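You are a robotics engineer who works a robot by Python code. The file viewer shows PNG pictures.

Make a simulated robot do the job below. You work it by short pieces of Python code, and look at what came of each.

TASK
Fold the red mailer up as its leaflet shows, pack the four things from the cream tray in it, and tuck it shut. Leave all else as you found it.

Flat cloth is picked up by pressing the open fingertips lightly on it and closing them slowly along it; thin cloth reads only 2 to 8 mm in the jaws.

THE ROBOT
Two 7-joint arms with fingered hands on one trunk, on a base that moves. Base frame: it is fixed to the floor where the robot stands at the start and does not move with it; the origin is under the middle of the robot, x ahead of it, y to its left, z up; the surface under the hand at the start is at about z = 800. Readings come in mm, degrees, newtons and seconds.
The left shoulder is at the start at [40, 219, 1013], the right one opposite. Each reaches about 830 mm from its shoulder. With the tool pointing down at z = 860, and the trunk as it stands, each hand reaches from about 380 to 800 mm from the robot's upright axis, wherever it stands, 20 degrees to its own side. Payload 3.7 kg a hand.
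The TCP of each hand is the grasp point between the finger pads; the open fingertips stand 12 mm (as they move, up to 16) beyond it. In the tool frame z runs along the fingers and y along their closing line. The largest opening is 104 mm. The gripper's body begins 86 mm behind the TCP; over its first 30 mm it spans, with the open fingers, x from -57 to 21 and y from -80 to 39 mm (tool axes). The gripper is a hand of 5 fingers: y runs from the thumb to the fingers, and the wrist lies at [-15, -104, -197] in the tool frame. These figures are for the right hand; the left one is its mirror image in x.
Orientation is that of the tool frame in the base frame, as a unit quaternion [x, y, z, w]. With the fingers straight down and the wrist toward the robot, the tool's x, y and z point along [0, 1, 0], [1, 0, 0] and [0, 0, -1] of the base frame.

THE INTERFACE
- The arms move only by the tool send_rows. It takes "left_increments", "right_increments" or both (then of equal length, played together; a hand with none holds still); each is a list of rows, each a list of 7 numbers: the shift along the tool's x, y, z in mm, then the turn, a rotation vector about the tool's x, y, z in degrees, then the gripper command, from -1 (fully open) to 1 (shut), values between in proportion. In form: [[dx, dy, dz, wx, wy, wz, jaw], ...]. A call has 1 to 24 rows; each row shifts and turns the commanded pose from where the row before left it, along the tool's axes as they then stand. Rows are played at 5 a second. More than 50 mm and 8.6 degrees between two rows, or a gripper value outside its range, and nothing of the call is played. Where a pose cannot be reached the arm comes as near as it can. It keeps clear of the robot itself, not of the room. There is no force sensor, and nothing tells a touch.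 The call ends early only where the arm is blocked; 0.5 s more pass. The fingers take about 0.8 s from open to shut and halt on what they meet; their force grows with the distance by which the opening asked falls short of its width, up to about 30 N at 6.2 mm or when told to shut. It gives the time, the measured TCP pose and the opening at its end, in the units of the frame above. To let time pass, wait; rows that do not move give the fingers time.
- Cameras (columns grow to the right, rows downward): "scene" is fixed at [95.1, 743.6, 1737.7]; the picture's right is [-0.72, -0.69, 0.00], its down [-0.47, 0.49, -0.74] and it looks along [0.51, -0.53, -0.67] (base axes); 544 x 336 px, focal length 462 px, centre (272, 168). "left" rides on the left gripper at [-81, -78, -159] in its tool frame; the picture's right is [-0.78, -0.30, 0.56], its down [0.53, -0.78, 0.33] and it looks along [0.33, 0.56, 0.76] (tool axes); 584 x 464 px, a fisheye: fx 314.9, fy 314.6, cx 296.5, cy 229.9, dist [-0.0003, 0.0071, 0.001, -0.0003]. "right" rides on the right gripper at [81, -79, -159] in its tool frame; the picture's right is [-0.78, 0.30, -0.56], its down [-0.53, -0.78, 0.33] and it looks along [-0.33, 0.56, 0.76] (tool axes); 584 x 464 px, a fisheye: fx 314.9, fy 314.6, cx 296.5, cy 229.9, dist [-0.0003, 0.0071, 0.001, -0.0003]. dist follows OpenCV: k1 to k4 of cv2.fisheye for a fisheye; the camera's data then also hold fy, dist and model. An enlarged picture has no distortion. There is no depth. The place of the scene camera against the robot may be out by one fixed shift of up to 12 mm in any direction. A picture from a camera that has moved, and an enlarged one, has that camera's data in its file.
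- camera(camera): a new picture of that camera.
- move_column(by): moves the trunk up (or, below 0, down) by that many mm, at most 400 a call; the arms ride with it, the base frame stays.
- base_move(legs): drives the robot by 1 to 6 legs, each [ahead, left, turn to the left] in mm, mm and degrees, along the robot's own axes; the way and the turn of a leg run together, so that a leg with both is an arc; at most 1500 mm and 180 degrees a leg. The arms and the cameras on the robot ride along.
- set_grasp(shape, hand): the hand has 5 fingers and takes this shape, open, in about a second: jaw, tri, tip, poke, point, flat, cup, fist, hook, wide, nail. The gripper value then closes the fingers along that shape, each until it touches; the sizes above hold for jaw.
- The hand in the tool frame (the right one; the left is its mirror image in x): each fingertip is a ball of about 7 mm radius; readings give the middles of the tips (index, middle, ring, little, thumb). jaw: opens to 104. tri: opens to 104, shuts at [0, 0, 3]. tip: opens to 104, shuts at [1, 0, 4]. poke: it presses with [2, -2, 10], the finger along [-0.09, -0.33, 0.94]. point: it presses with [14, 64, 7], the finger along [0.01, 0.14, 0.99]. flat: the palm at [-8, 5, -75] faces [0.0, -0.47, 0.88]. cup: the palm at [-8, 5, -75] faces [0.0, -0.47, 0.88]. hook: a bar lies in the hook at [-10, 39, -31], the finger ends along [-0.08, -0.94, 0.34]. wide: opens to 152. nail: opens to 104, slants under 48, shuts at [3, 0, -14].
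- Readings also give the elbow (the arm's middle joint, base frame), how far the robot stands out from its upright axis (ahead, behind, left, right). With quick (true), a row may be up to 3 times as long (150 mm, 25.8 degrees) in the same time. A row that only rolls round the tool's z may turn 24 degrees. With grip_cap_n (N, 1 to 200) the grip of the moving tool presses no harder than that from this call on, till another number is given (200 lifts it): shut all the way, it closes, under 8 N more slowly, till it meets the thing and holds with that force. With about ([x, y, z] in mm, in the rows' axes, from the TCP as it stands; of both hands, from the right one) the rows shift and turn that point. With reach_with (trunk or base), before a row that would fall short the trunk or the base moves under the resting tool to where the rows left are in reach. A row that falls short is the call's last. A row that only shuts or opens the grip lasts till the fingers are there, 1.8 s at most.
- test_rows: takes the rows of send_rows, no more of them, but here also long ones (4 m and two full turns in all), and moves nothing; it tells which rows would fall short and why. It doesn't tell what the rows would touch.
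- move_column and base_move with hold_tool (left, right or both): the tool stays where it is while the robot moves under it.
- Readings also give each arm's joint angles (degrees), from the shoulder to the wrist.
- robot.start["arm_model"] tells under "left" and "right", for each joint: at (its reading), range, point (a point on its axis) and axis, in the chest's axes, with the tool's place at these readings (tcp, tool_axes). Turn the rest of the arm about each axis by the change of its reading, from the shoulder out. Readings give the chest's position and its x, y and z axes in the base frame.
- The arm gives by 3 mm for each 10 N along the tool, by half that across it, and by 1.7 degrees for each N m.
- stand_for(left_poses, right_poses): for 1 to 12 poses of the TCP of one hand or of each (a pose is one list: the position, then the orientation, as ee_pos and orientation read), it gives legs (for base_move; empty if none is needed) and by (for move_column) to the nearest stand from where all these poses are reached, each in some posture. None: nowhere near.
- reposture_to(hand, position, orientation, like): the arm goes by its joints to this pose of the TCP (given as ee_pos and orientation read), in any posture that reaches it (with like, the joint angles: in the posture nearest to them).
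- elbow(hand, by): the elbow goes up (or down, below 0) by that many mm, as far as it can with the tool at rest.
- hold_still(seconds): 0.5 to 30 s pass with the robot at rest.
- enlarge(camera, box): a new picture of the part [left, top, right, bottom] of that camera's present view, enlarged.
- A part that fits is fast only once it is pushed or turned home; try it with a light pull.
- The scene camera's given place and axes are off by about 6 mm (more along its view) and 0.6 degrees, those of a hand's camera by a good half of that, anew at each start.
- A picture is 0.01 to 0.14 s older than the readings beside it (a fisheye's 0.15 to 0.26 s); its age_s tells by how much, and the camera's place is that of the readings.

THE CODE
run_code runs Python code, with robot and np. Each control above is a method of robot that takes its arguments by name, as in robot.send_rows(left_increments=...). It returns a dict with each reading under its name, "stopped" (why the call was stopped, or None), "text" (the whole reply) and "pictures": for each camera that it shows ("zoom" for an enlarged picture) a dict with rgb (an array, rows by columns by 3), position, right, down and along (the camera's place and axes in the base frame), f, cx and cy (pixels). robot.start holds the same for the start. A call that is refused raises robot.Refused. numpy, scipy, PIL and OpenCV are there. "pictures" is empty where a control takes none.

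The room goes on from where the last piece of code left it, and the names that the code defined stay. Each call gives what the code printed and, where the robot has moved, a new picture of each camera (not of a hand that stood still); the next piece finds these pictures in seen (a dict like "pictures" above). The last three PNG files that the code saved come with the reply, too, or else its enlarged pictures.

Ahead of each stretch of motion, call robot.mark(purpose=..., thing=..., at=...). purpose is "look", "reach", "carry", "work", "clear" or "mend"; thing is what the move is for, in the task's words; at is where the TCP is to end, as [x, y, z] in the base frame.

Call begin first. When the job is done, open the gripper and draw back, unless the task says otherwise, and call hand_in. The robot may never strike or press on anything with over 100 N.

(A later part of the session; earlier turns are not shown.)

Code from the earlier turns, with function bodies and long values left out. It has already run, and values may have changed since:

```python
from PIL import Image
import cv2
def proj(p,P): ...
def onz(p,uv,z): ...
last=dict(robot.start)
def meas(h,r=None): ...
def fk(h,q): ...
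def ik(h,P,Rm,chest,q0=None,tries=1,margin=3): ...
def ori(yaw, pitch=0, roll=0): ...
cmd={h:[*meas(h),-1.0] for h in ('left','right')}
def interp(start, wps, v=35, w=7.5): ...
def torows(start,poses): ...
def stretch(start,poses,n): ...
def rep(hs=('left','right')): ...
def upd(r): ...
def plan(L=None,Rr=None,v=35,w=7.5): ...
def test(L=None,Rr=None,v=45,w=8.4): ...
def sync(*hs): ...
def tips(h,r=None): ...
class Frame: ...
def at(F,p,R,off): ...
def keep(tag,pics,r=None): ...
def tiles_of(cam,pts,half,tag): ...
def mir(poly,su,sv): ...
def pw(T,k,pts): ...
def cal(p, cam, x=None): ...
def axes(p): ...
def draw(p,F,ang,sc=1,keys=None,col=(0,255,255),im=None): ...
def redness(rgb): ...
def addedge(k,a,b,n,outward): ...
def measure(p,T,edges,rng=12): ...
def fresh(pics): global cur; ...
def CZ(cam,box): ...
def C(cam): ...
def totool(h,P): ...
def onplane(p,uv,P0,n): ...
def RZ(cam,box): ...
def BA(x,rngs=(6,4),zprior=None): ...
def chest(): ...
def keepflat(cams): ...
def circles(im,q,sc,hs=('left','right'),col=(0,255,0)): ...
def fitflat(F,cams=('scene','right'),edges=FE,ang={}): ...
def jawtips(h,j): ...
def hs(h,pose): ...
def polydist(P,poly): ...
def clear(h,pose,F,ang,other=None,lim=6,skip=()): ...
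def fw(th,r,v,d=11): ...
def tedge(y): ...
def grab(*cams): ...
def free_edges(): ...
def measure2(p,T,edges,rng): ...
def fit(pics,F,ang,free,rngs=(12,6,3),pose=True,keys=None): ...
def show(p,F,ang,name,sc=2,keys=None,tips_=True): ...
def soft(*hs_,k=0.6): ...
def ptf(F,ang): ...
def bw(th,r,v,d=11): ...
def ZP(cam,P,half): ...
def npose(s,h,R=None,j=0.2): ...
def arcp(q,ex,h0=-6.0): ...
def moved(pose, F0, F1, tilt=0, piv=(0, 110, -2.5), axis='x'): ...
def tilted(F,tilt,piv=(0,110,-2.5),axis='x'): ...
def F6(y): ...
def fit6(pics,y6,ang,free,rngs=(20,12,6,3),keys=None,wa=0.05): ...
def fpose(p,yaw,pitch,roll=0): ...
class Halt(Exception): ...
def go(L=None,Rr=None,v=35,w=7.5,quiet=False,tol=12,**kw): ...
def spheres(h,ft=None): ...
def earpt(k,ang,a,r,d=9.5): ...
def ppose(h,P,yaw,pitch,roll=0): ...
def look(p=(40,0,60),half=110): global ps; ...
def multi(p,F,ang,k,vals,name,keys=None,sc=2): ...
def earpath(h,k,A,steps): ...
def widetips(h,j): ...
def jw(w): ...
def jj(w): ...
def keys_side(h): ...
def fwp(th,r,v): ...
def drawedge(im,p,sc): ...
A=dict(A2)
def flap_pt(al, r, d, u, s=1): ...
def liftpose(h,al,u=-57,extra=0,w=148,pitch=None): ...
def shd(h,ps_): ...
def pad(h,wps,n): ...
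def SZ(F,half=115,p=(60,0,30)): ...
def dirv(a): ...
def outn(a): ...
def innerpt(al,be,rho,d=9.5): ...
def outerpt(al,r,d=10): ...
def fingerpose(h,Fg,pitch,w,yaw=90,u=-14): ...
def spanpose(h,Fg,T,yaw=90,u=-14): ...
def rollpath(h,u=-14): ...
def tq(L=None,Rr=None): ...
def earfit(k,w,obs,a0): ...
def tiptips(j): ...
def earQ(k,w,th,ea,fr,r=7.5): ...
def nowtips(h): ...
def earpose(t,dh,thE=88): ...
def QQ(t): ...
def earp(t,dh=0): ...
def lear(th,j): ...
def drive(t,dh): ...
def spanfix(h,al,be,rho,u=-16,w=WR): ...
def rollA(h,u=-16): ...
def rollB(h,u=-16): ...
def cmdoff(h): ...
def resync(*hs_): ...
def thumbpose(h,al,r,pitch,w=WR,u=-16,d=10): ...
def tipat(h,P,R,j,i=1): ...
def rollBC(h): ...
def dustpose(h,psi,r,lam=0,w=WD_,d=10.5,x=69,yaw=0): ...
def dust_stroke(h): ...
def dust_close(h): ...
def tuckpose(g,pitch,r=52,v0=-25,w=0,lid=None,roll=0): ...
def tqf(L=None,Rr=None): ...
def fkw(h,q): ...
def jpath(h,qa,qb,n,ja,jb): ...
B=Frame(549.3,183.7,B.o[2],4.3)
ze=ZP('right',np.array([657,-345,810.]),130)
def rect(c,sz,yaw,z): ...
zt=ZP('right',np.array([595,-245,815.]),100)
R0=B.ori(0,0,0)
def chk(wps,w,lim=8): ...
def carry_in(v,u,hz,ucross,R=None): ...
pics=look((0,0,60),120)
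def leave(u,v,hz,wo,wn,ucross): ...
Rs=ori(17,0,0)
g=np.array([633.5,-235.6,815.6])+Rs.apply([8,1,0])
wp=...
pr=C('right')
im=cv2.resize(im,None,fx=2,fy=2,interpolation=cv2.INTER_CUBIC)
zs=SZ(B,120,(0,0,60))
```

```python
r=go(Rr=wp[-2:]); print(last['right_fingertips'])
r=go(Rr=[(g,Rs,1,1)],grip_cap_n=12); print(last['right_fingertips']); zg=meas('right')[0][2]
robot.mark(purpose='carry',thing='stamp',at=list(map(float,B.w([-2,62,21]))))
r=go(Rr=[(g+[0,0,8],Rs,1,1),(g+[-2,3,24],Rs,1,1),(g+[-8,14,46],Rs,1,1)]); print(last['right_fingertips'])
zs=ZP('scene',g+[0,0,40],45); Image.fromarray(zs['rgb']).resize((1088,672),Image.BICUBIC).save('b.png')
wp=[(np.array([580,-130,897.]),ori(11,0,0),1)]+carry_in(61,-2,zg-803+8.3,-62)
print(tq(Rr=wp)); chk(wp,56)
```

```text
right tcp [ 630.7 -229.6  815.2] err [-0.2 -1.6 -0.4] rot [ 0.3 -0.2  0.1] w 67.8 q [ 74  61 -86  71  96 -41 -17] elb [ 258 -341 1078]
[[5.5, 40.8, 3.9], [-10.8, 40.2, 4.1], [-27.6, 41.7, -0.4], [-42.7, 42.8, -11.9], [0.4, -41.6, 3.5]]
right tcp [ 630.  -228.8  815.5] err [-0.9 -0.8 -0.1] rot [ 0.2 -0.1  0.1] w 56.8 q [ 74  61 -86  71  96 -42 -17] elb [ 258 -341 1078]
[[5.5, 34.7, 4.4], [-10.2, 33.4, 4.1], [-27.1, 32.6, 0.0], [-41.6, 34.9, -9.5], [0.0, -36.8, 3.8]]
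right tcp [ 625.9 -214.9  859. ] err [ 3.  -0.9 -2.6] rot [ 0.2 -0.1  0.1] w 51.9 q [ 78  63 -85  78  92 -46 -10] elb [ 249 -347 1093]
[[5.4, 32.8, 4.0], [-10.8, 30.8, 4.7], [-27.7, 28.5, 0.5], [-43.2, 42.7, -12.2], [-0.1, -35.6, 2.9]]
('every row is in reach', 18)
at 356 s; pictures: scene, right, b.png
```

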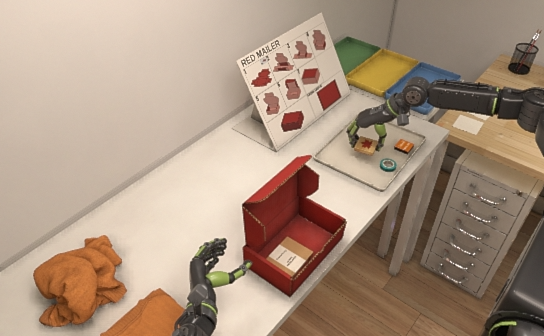

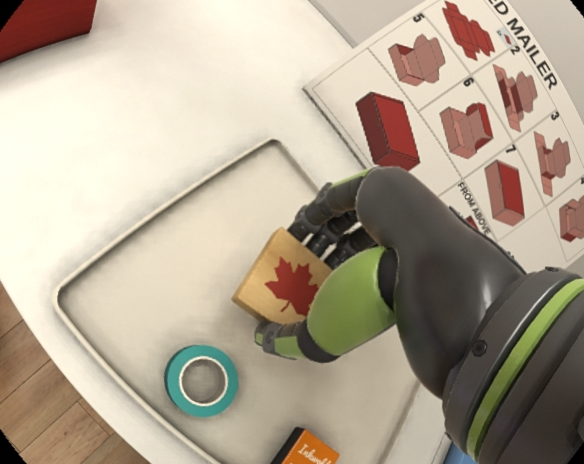

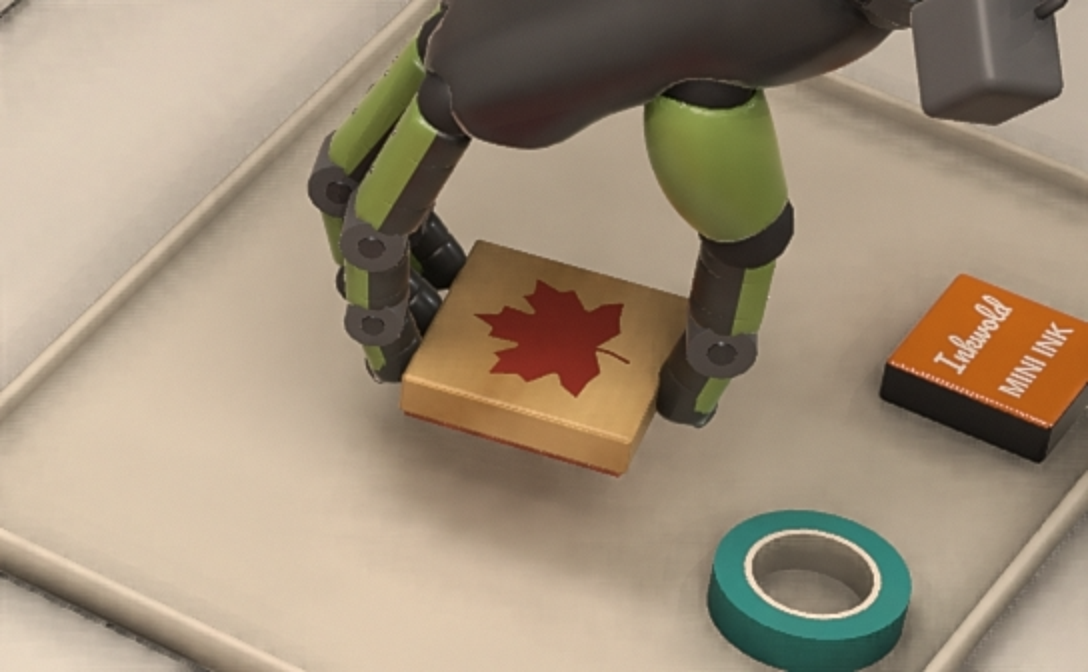

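```python
r=go(Rr=wp,v=40)
print(last['right_fingertips'], np.round(B.b(meas('right')[0]),1))
pics=look((0,0,60),120)
show(pics[1],B,A,'a.png',keys=['floor','B','F','iL','iR']); show(pics[0],B,A,'b.png',keys=['floor','B','F','iL','iR'])
```

```text
right tcp [543.5 245.8 823.9] err [0.8 1.4 0. ] rot [ 0.4 -0.1  0.1] w 51.5 q [ 80   6 -95  84  43 -74  82] elb [ 388  -75 1063]
[[5.4, 32.8, 4.0], [-10.8, 30.8, 4.7], [-27.7, 28.5, 0.5], [-43.2, 42.7, -12.2], [0.2, -37.1, 3.0]] [-1.1 62.4 20.8]
at 360 s; pictures: scene, right, a.png, b.png
```

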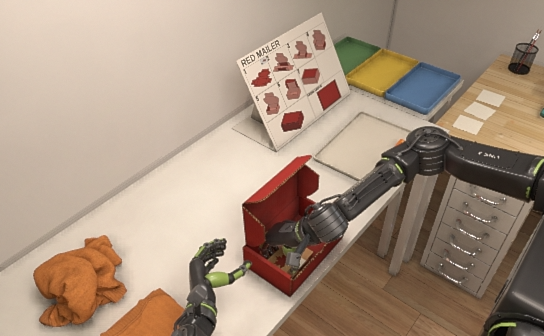

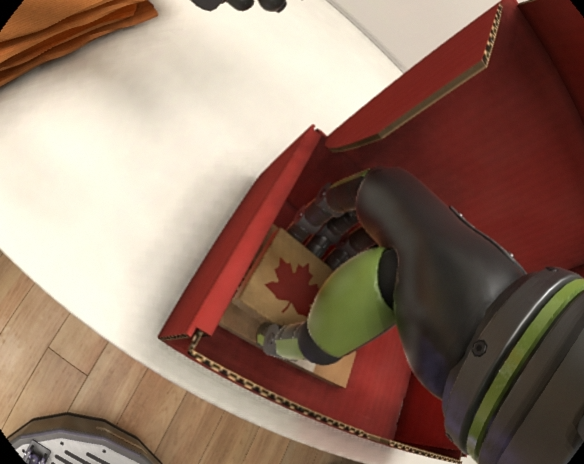

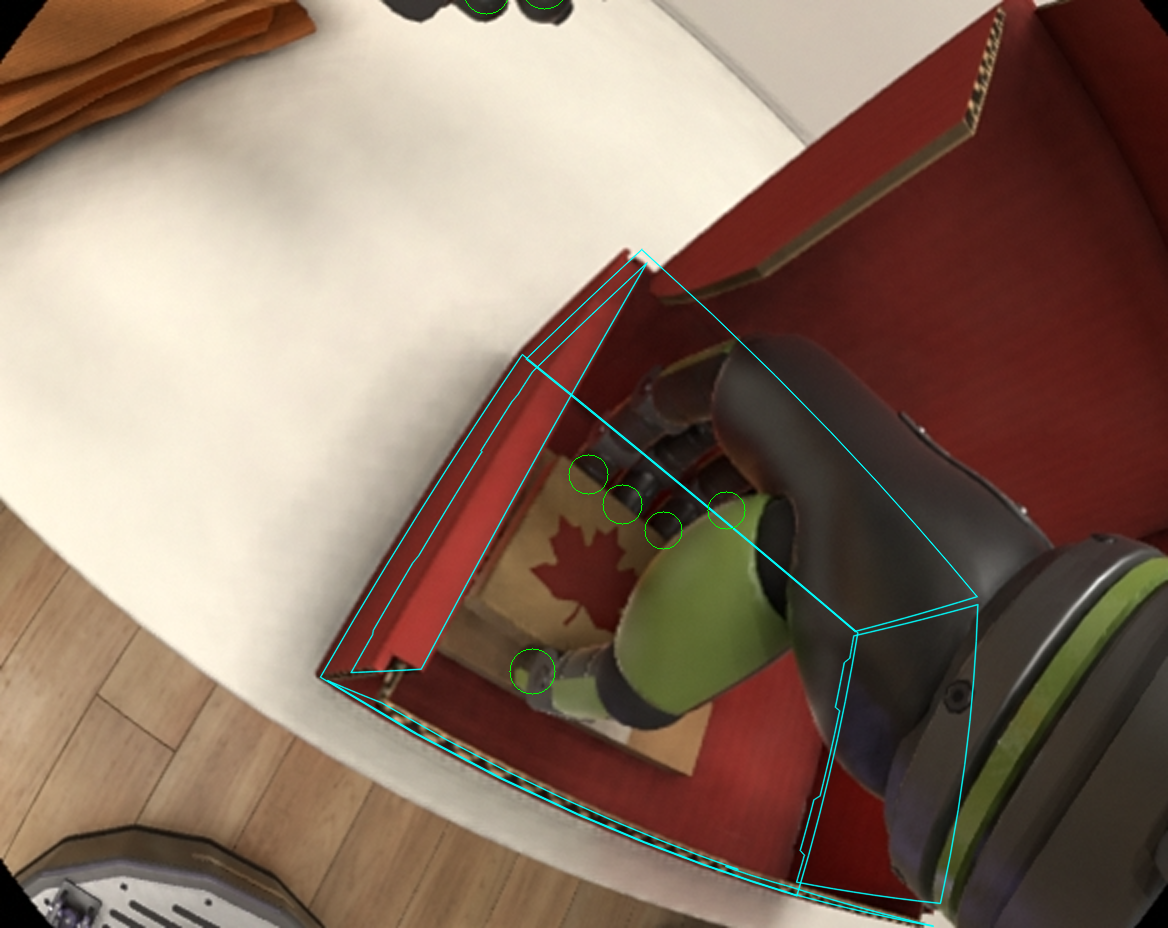

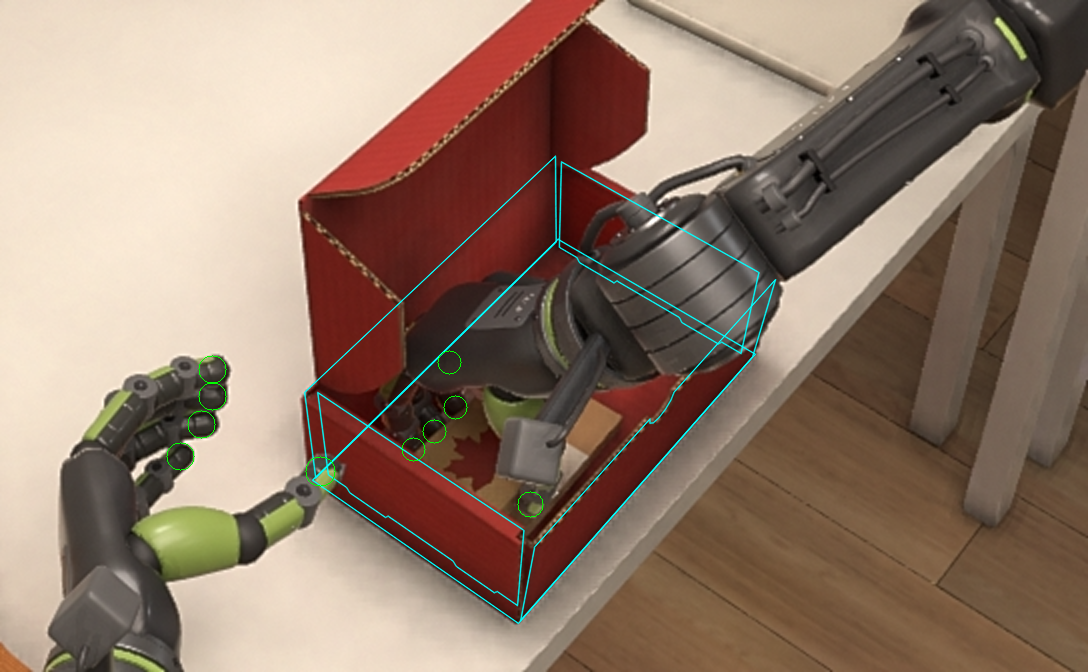

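```python
rimp=np.array([onz(zt,np.array(q)/2.,813) for q in [(0,762),(395,1160)]]); print(np.round(rimp,1))
rimq=np.array([onz(ze,np.array(q)/2.,813) for q in [(0,1040),(125,1168)]]); print(np.round(rimq,1))
def rimd(P): 
    a,b=rimp[0,:2],rimq[1,:2]; d=(b-a)/np.linalg.norm(b-a); n=np.array([-d[1],d[0]]); return (P[...,:2]-a)@n
def rimclear(pose):
    W,r_,nm=hs('right',pose); d=np.hypot(np.maximum(rimd(W)-3,0),np.maximum(W[:,2]-815,0))-r_; i=np.argmin(d); return nm[i],round(d[i],1)
lv=leave(-2,61,20.8,70,60,-60)
for yaw in (-60,-45,50,65):
    Rt=ori(yaw,0,0); gt=np.array([553,-238.6,815.6])+Rt.apply([4,0,0])
    w2=lv[:-1]+[(B.w([-45,-185,106]),ori(4+(yaw-4)*0.2,0,0),jw(60)),(np.array([545,-170,885.]),ori(4+(yaw-4)*0.75,0,0),jw(60)),(gt+[0,4,42],Rt,jw(60)),(gt,Rt,jw(60))]
    print(yaw,rimclear(w2[-1]),round(shd('right',w2[-1])),tq(Rr=w2),np.round(ik('right',gt,Rt,chest(),[74,61,-86,71,96,-41,-17])[1]))
for yaw in (7.5,-82.5,97.5):
    Rt=ori(yaw,0,0); gt=np.array([564.3,-345.6,815.4])+Rt.apply([8,0,0])
    print(yaw,rimclear((gt,Rt,jw(55))),round(shd('right',(gt,Rt))),[np.round(x) for x in ik('right',gt,Rt,chest(),[74,61,-86,71,96,-41,-17])[:2]])
```

```text
[[ 514.1 -233.6  813. ]
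 [ 522.3 -301.7  813. ]]
[[ 527.3 -351.2  813. ]
 [ 530.2 -376.7  813. ]]
-60 ('thumb', np.float64(9.6)) 427 ('every row is in reach', 20) [ 68.  62. -82.  99.  41. -85.  98.]
-45 ('thumb', np.float64(1.6)) 415 ('every row is in reach', 19) [ 66.  66. -81. 102.  41. -74.  86.]
50 ('thumb', np.float64(0.5)) 512 ('every row is in reach', 19) [ 67.  68. -78.  74. 117. -57. -62.]
65 ('thumb', np.float64(8.0)) 538 ('every row is in reach', 19) [ 67.  63. -75.  65. 120. -69. -79.]
7.5 ('thumb', np.float64(-8.0)) 504 [np.float64(0.0), array([ 70.,  77., -87.,  77., 101., -38., -19.])]
-82.5 ('little', np.float64(10.2)) 495 [np.float64(0.0), array([ 74.,  61., -87.,  80.,  47., -84., 103.])]
97.5 ('index', np.float64(7.2)) 646 [np.float64(23.0), array([  77.,   42.,  -87.,    8.,  119., -102., -136.])]
at 360 s; pictures: scene
```

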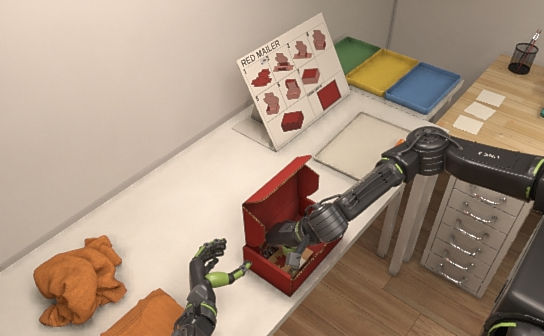

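```python
yaw=-60; Rt=ori(yaw,0,0); gt=np.array([553,-238.6,815.4])+Rt.apply([4,0,0])
wp=lv[:-1]+[(B.w([-48,-182,106]),ori(-10,0,0),jw(60)),(np.array([542,-160,888.]),ori(-42,0,0),jw(60)),(gt+[0,4,42],Rt,jw(60)),(gt+[0,0,18],Rt,jw(60),1),(gt,Rt,jw(60),2)]
print(tq(Rr=wp)); chk(wp,None)
robot.mark(purpose='reach',thing='tape roll in the cream tray',at=list(map(float,gt)))
r=go(Rr=wp[:-1],v=45,w=8.2)
grab('right','scene'); pr=C('right')
im=cv2.resize(pr['rgb'],None,fx=2,fy=2,interpolation=cv2.INTER_CUBIC)
th=np.linspace(0,2*np.pi,40); cv2.polylines(im,[np.round(proj(pr,np.c_[553+24*np.cos(th),-238.6+24*np.sin(th),0*th+816])*2).astype(np.int32)],True,(0,255,255),1)
Image.fromarray(im).save('a.png')
zs=SZ(B,120,(0,0,60)); show(zs,B,A,'b.png',keys=['floor','B','F','iL','iR'])
```

```text
('every row is in reach', 22)
[-2. 61. 21.] B/middle16:7
[-2. 61. 43.] lid/middle16:8
[-58. -92. 109.] dR/middle16:6
[ -25. -419.   12.] table/middle10:4
right tcp [ 557.  -234.3  832.3] err [ 0.9  1.8 -1.1] rot [ 0.3 -0.1 -0.1] w 60.0 q [ 80  63 -93 101  46 -84 101] elb [ 259 -349 1087]
at 365 s; pictures: scene, right, a.png, b.png
```

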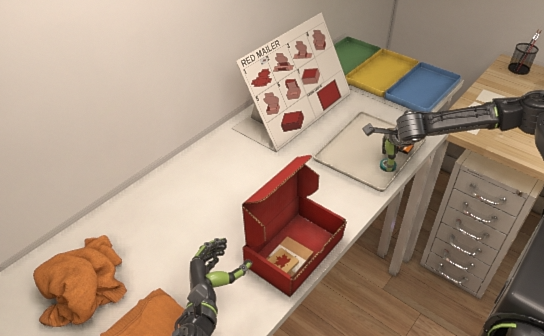

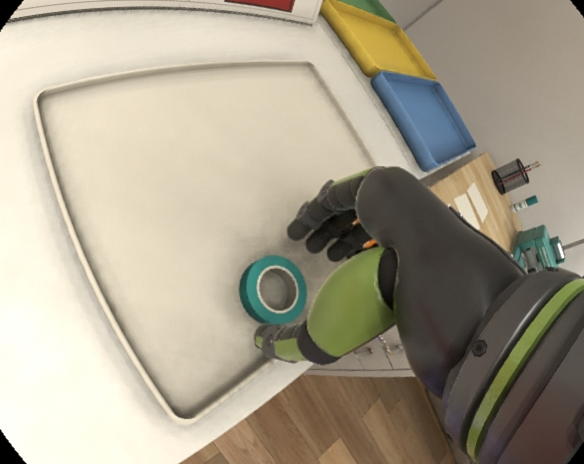

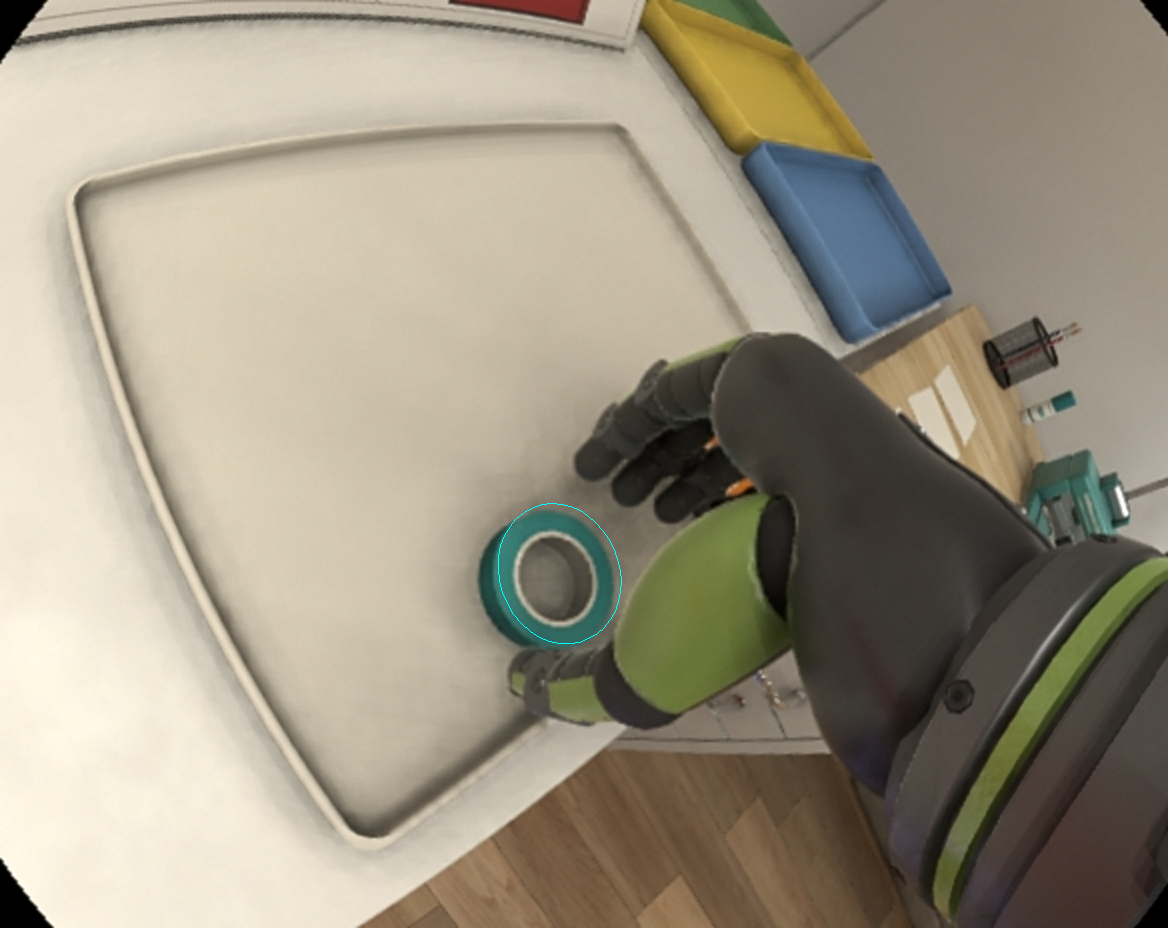

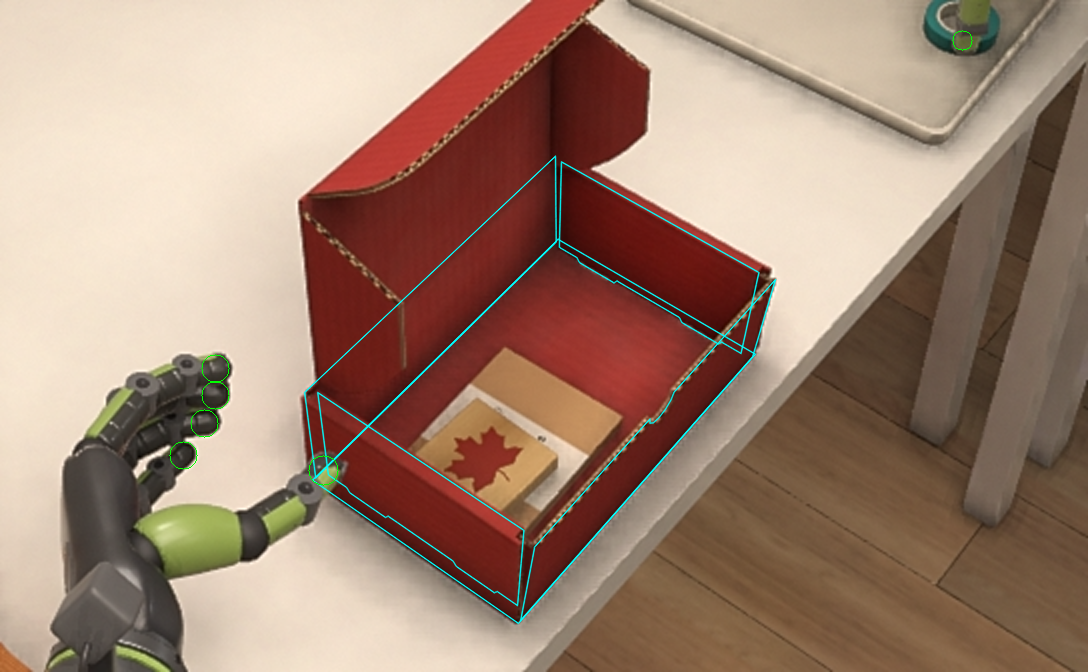

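```python
for q,h_ in [((483,400),21),((557,447),21),((503,349),8),((622,415),8)]: print(np.round(B.b(onz(zs,np.array(q)/2.,803.1+h_)),1))
r=go(Rr=wp[-1:]); print(last['right_fingertips'])
r=go(Rr=[(gt,Rt,1,1)],grip_cap_n=10); print(last['right_fingertips']); zg=meas('right')[0][2]
robot.mark(purpose='carry',thing='tape roll',at=list(map(float,B.w([-2,1,21]))))
r=go(Rr=[(gt+[0,0,8],Rt,1,1),(gt+[0,3,24],Rt,1,1),(gt+[-2,14,46],ori(-54,0,0),1,1)]); print(last['right_fingertips'])
zs=ZP('scene',gt+[0,0,40],45); Image.fromarray(zs['rgb']).resize((1088,672),Image.BICUBIC).save('b.png')
```

```text
[20.6 24.3 21. ]
[-28.8  24.1  21. ]
[ 39.6 -18.6   8. ]
[-38.4 -23.    8. ]
right tcp [ 557.9 -234.8  817. ] err [1.8 1.3 1.6] rot [ 0.1 -0.2  0.2] w 60.1 q [ 78  62 -93 100  44 -82 102] elb [ 256 -346 1083]
[[6.4, 37.1, 4.1], [-11.5, 37.7, 3.8], [-28.3, 37.7, -0.1], [-41.9, 39.8, -12.3], [0.4, -38.1, 2.5]]
right tcp [ 558.1 -234.5  817.2] err [2.  1.6 1.8] rot [ 0.1 -0.3  0.2] w 44.8 q [ 78  62 -93 100  44 -82 102] elb [ 258 -343 1085]
[[6.4, 28.4, 4.5], [-10.9, 28.4, 4.5], [-27.6, 27.4, 0.1], [-41.1, 32.3, -11.6], [0.7, -31.1, 3.2]]
right tcp [ 553.5 -222.   861.6] err [-0.6  0.1  0.2] rot [ 0.  -0.1 -0.1] w 38.3 q [ 82  64 -90 105  47 -85  95] elb [ 248 -352 1097]
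[[6.8, 22.6, 4.0], [-11.1, 26.3, 4.4], [-27.9, 19.1, 0.0], [-42.1, 21.5, -11.7], [0.0, -30.0, 2.9]]
at 368 s; pictures: scene, right, b.png
```

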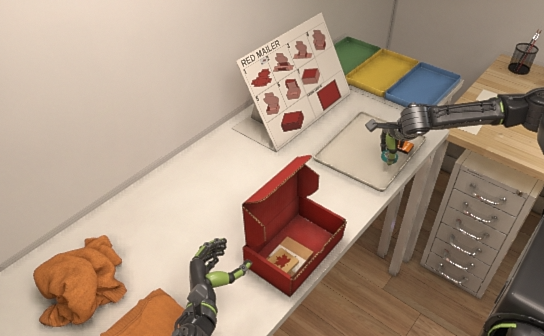

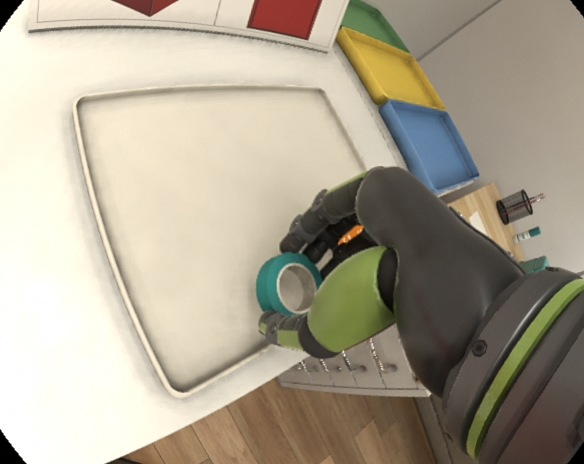

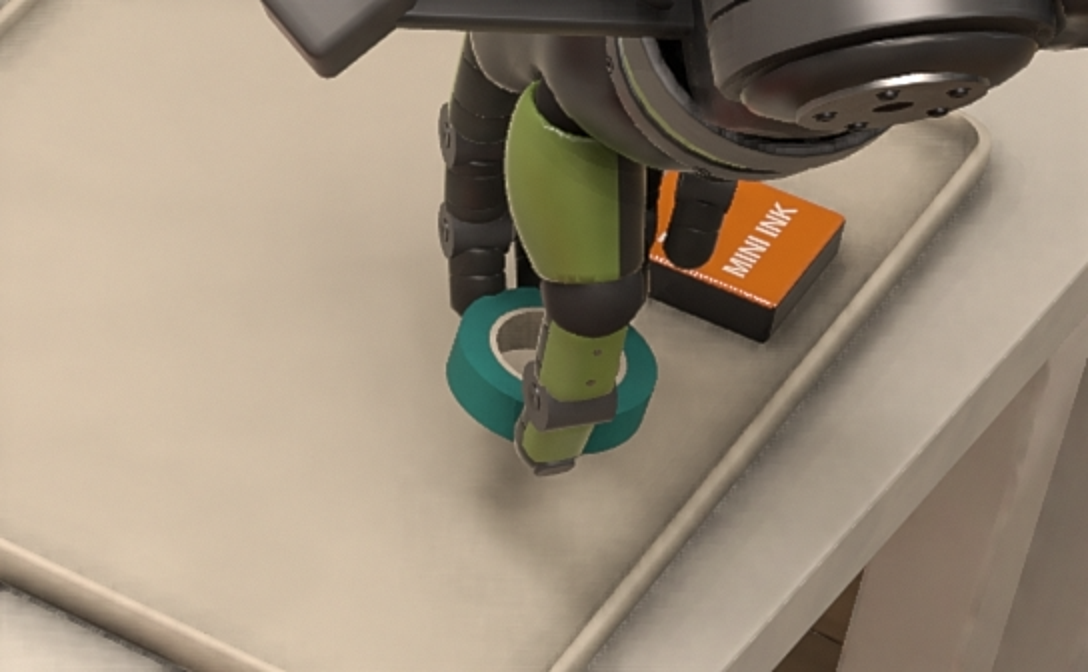

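```python
wp=[(np.array([540,-140,895.]),ori(-30,0,0),1)]+carry_in(5,0,22.2,-58)
wp[1]=(wp[1][0],ori(-4,0,0),1)
print(tq(Rr=wp)); chk(wp,44)
r=go(Rr=wp,v=42,w=8.2)
print(last['right_fingertips'], np.round(B.b(meas('right')[0]),1))
pics=look((0,0,60),120)
show(pics[1],B,A,'a.png',keys=['floor','B','F','iL','iR'])
```

```text
('every row is in reach', 17)
right tcp [549.7 191.3 825.7] err [0.8 2.6 0.4] rot [ 0.2 -0.1  0.3] w 37.4 q [ 80  15 -94  92  43 -74  81] elb [ 385 -128 1060]
[[6.8, 22.6, 4.0], [-11.4, 26.5, 2.6], [-27.9, 19.1, 0.0], [-42.1, 21.5, -11.7], [0.0, -30.0, 2.9]] [ 1.   7.5 22.6]
at 372 s; pictures: scene, right, a.png
```

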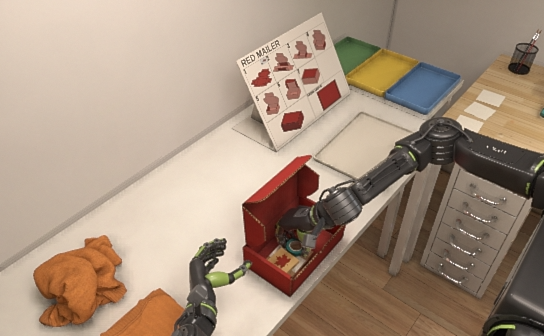

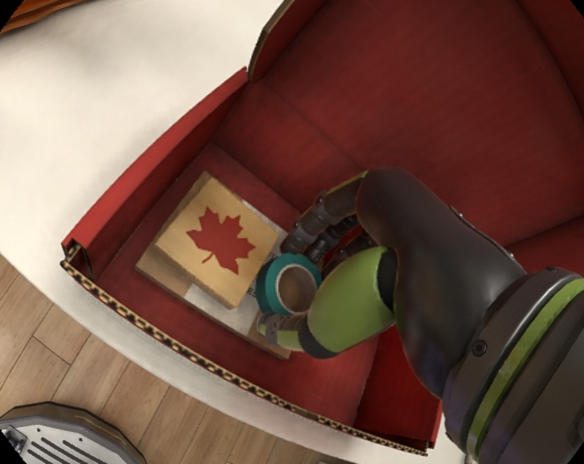

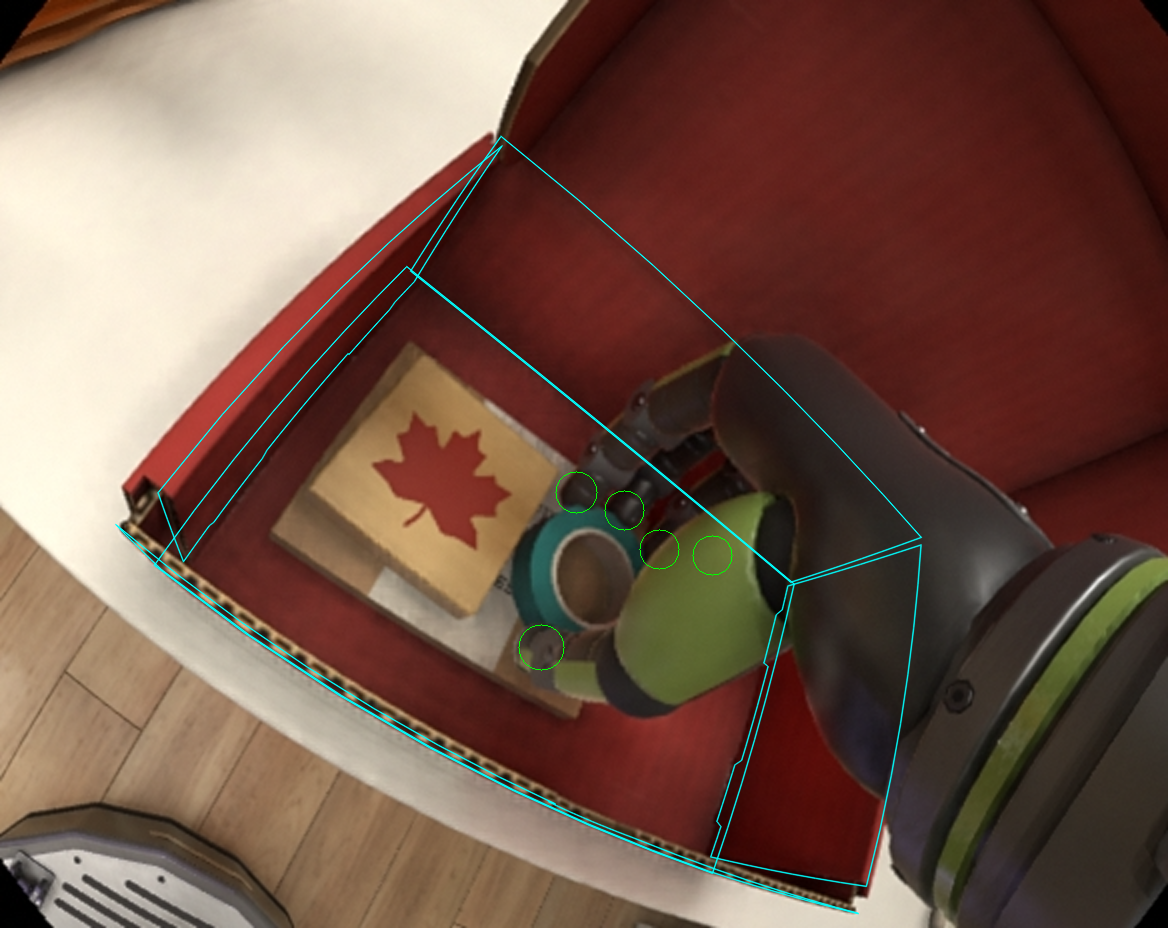

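```python
lv=leave(0,5,22.2,58,57,-62)
Rk=ori(-82.5,0,0); gk=np.array([564.3,-345.6,815.0])+Rk.apply([8,0,0])
wp=lv[:-1]+[(B.w([-50,-182,106]),ori(-10,0,0),jw(57)),(np.array([552,-220,892.]),ori(-55,0,0),jw(57)),(gk+[0,6,42],Rk,jw(57)),(gk+[0,0,19],Rk,jw(57),1),(gk+[0,0,19],Rk,jw(57),1),(gk,Rk,jw(57),2)]
print(tq(Rr=wp)); chk(wp,None)
robot.mark(purpose='reach',thing='ink pad in the cream tray',at=list(map(float,gk)))
r=go(Rr=wp[:-2],v=45,w=8.2)
grab('right','scene'); pr=C('right')
im=cv2.resize(pr['rgb'],None,fx=2,fy=2,interpolation=cv2.INTER_CUBIC)
cv2.polylines(im,[np.round(proj(pr,rect([564.3,-345.6],[45.5,45.5],7.5,815))*2).astype(np.int32)],True,(0,255,255),1)
Image.fromarray(im).save('a.png')
zs=SZ(B,120,(0,0,60)); show(zs,B,A,'b.png',keys=['floor','B','F','iL','iR'])
```

```text
('every row is in reach', 25)
[-0.  5. 23.] B/middle16:7
[-0.  5. 44.] lid/middle16:8
[ -17. -527.   12.] table/middle10:4
right tcp [ 574.  -344.4  829.4] err [ 2.  -1.  -4.6] rot [ 0.5 -0.   0.1] w 57.3 q [ 80  62 -92  81  50 -85 103] elb [ 255 -341 1089]
at 377 s; pictures: scene, right, a.png, b.png
```

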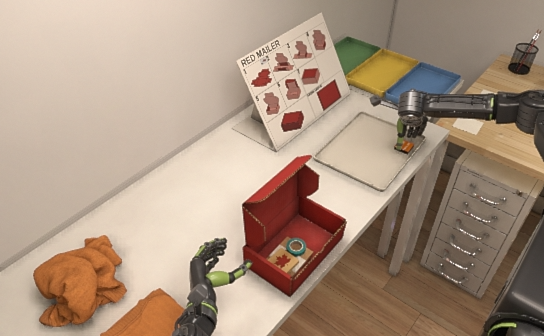

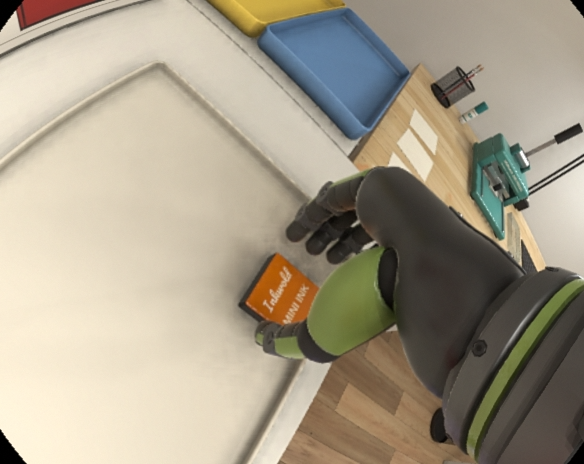

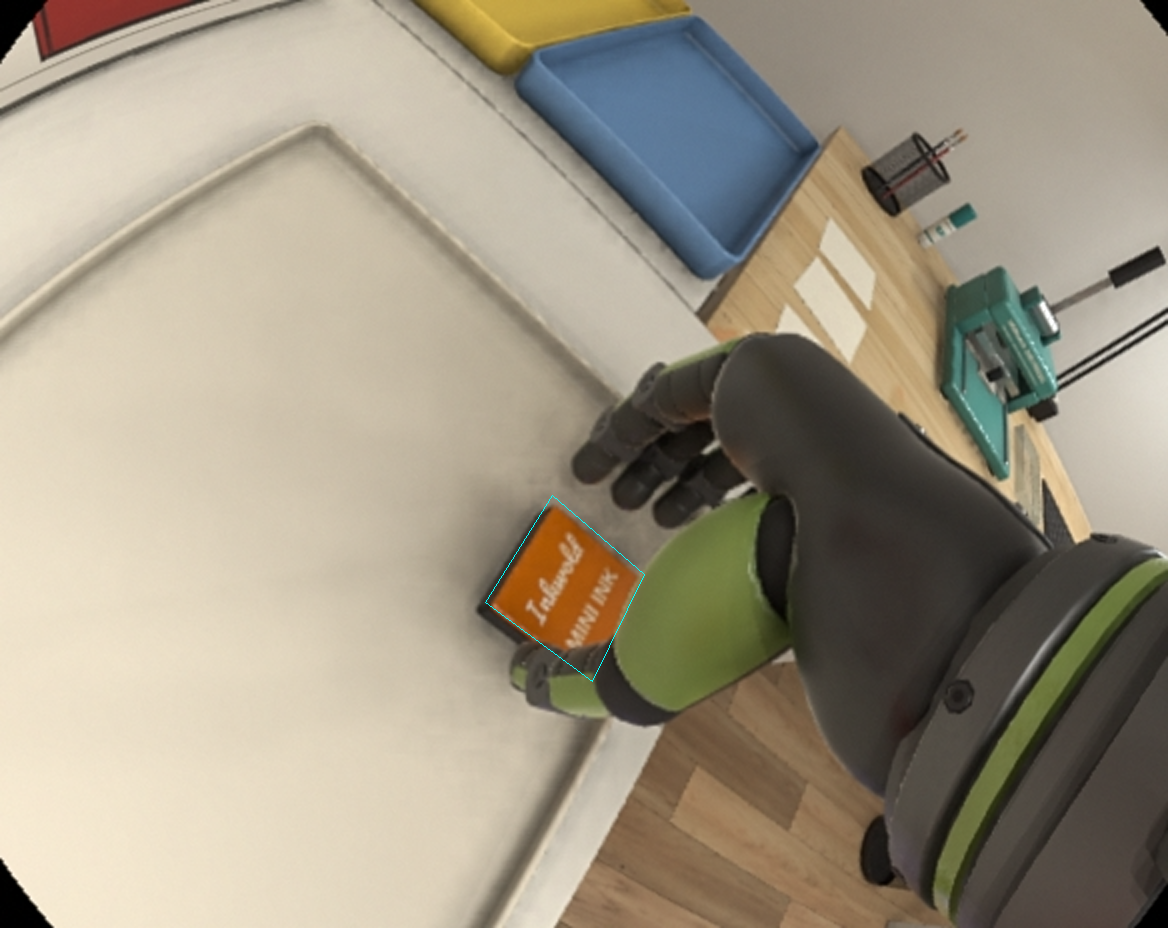

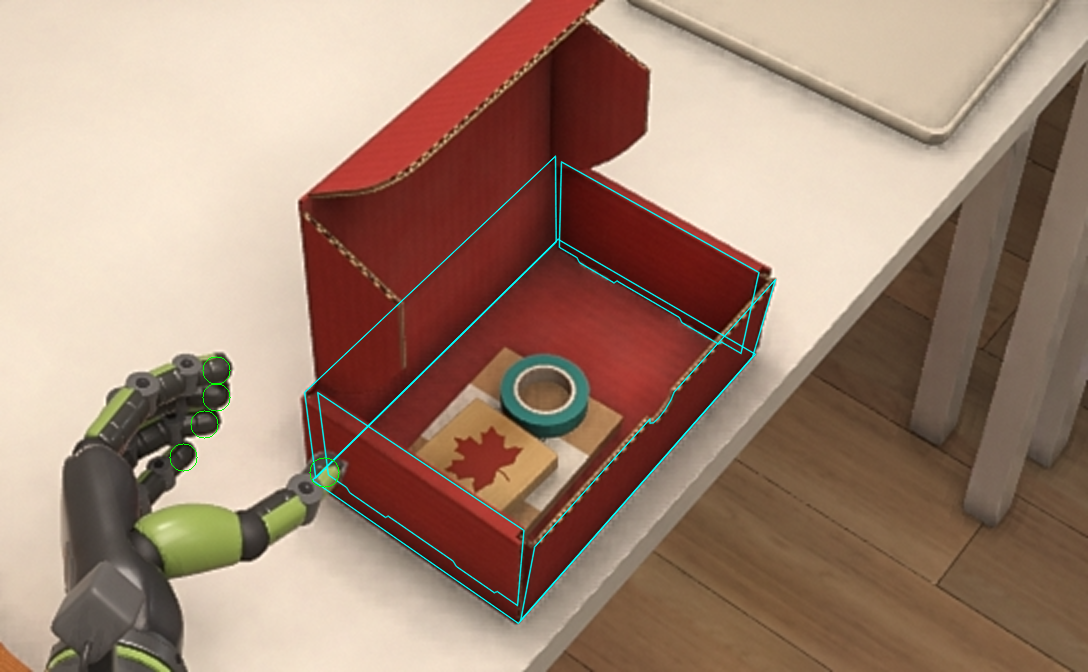

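```python
print(np.round(B.b(onz(zs,np.array([545,388])/2.,803.1+21)),1))
r=go(Rr=wp[-1:]); print(last['right_fingertips'])
r=go(Rr=[(gk,Rk,1,1)],grip_cap_n=10); print(last['right_fingertips']); zg=meas('right')[0][2]
robot.mark(purpose='carry',thing='ink pad',at=list(map(float,B.w([-12,-42,13]))))
r=go(Rr=[(gk+[0,0,8],Rk,1,1),(gk+[0,3,24],Rk,1,1),(gk+[-2,14,46],ori(-76,0,0),1,1)]); print(last['right_fingertips'])
zs=ZP('scene',gk+[0,0,40],45); Image.fromarray(zs['rgb']).resize((1088,672),Image.BICUBIC).save('b.png')
for u_,v_,yw in [(0,-44,0),(-12,-44,0),(-12,-42,-12),(-15,-43,-8)]:
    print(u_,v_,yw,[clear('right',(B.w([u_,v_,h_]),B.ori(yw,0,0),jw(54)),B,A,lim=10,skip=('floor',)) for h_ in (13,50,88)])
```

```text
[-0.6 -3.1 21. ]
right tcp [ 573.5 -343.1  816.3] err [1.5 0.3 1.3] rot [ 0.  -0.2  0.1] w 57.3 q [ 78  62 -92  81  49 -83 104] elb [ 259 -342 1081]
[[5.8, 35.6, 4.0], [-10.9, 36.1, 4.6], [-28.0, 35.6, 0.5], [-43.0, 38.4, -12.4], [0.1, -35.8, 3.1]]
right tcp [ 574.  -343.6  816.4] err [ 2.  -0.2  1.4] rot [ 0.1 -0.5  0.1] w 43.4 q [ 78  62 -92  81  49 -83 104] elb [ 259 -342 1081]
[[6.5, 30.4, 4.5], [-10.7, 25.7, 3.9], [-27.9, 23.9, 1.1], [-42.7, 23.8, -11.7], [-0.2, -30.5, 2.4]]
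right tcp [ 569.7 -326.9  859.1] err [-0.3  2.5 -1.9] rot [ 0.4 -0.  -0. ] w 39.3 q [ 82  65 -90  88  50 -87  98] elb [ 246 -353 1098]
[[5.8, 28.2, 4.3], [-10.6, 25.0, 4.3], [-28.2, 23.1, 0.2], [-42.8, 23.2, -13.0], [0.1, -30.1, 3.2]]
0 -44 0 ['B/middle16:7 dR/palm61:5 table/middle10:5', 'lid/middle16:8 dR/palm62:3', 'lid/middle16:9 dR/palm62:3']
-12 -44 0 ['F/thumb46:4 dR/palm61:10 table/middle10:5', 'dR/palm61:4', 'dR/palm61:4']
-12 -42 -12 ['F/thumb46:4 sR/little37:7 iR/little37:5 table/middle10:5', 'dR/palm61:4 iR/little32:8', 'dR/little38:4']
-15 -43 -8 ['F/thumb46:1 sR/little37:9 iR/little37:6 table/middle10:5', 'F/thumb43:8 dR/palm61:4 iR/little31:10', 'dR/palm61:5']
at 380 s; pictures: scene, right, b.png
```

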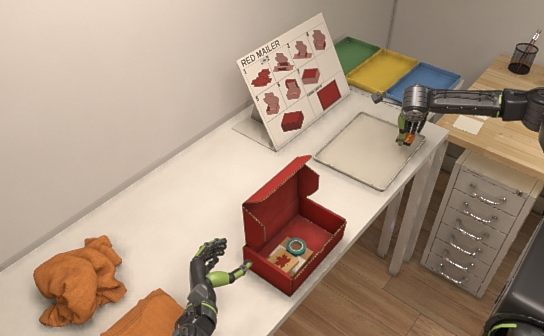

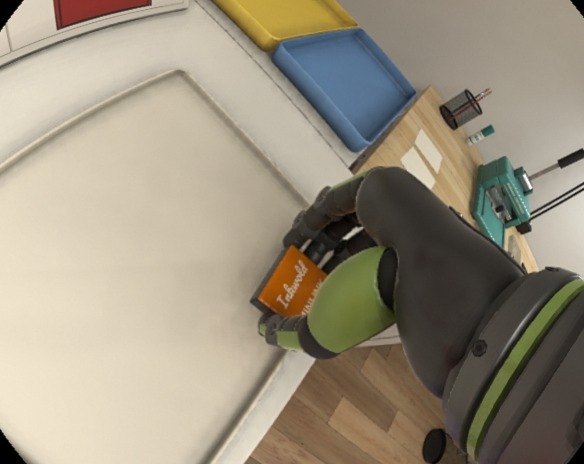

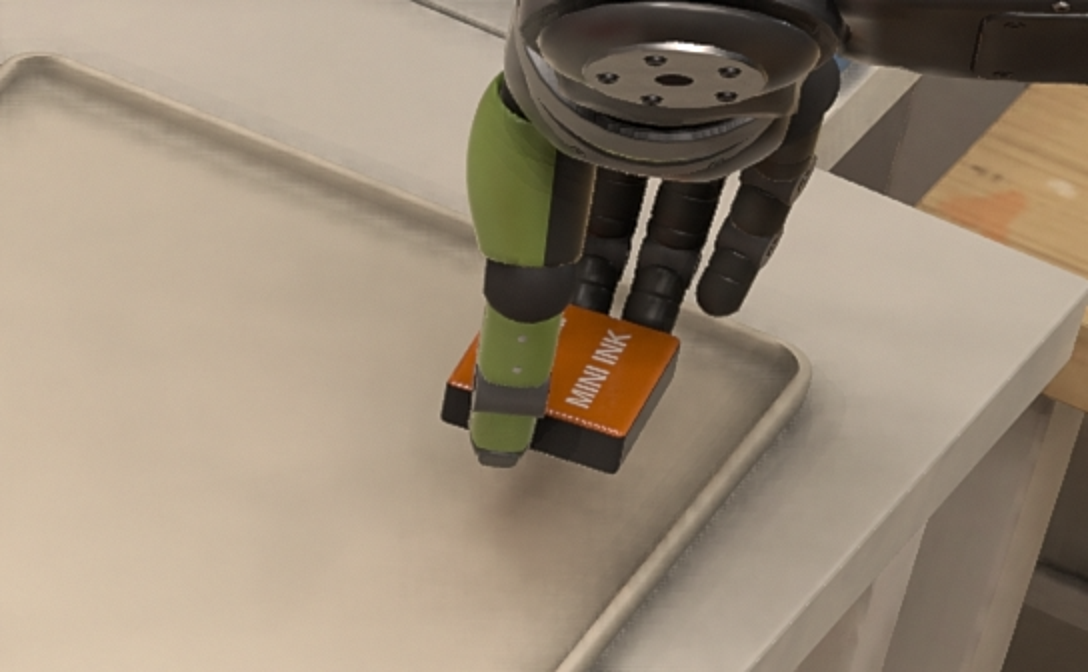

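```python
wp=[(np.array([548,-205,895.]),ori(-45,0,0),1),(B.w([-54,-175,108]),ori(-6,0,0),1),(B.w([-58,-55,108]),R0,1),(B.w([-34,-38,102]),R0,1),(B.w([-8,-40,86]),R0,1),(B.w([-5,-42.5,42]),R0,1,2),(B.w([-5,-43,22]),R0,1,1),(B.w([-5,-43,13]),R0,1,2)]
print(tq(Rr=wp)); chk(wp,44)
r=go(Rr=wp,v=42,w=8.2)
print(last['right_fingertips'], np.round(B.b(meas('right')[0]),1))
pics=look((0,0,60),120)
show(pics[1],B,A,'a.png',keys=['floor','B','F','iL','iR'])
```

```text
('every row is in reach', 19)
[ -8. -40.  86.] dR/palm61:6
[ -7. -41.  64.] dR/palm61:5
[ -5. -43.  42.] dR/palm61:4
[ -5. -43.  22.] dR/palm61:5
[ -5. -43.  18.] floor/middle10:6 dR/palm61:6
[ -5. -43.  13.] floor/middle10:2 dR/palm61:7 table/middle10:5
right tcp [547.1 140.7 814.7] err [-0.4  0.3 -1.4] rot [ 0.1  0.2 -0. ] w 40.1 q [ 78  24 -95  98  41 -72  80] elb [ 376 -171 1057]
[[7.3, 27.8, 4.2], [-10.6, 25.0, 4.3], [-28.4, 21.3, 0.2], [-42.8, 23.2, -13.0], [1.0, -29.9, 3.2]] [ -5.4 -42.7  11.6]
at 385 s; pictures: scene, right, a.png
```

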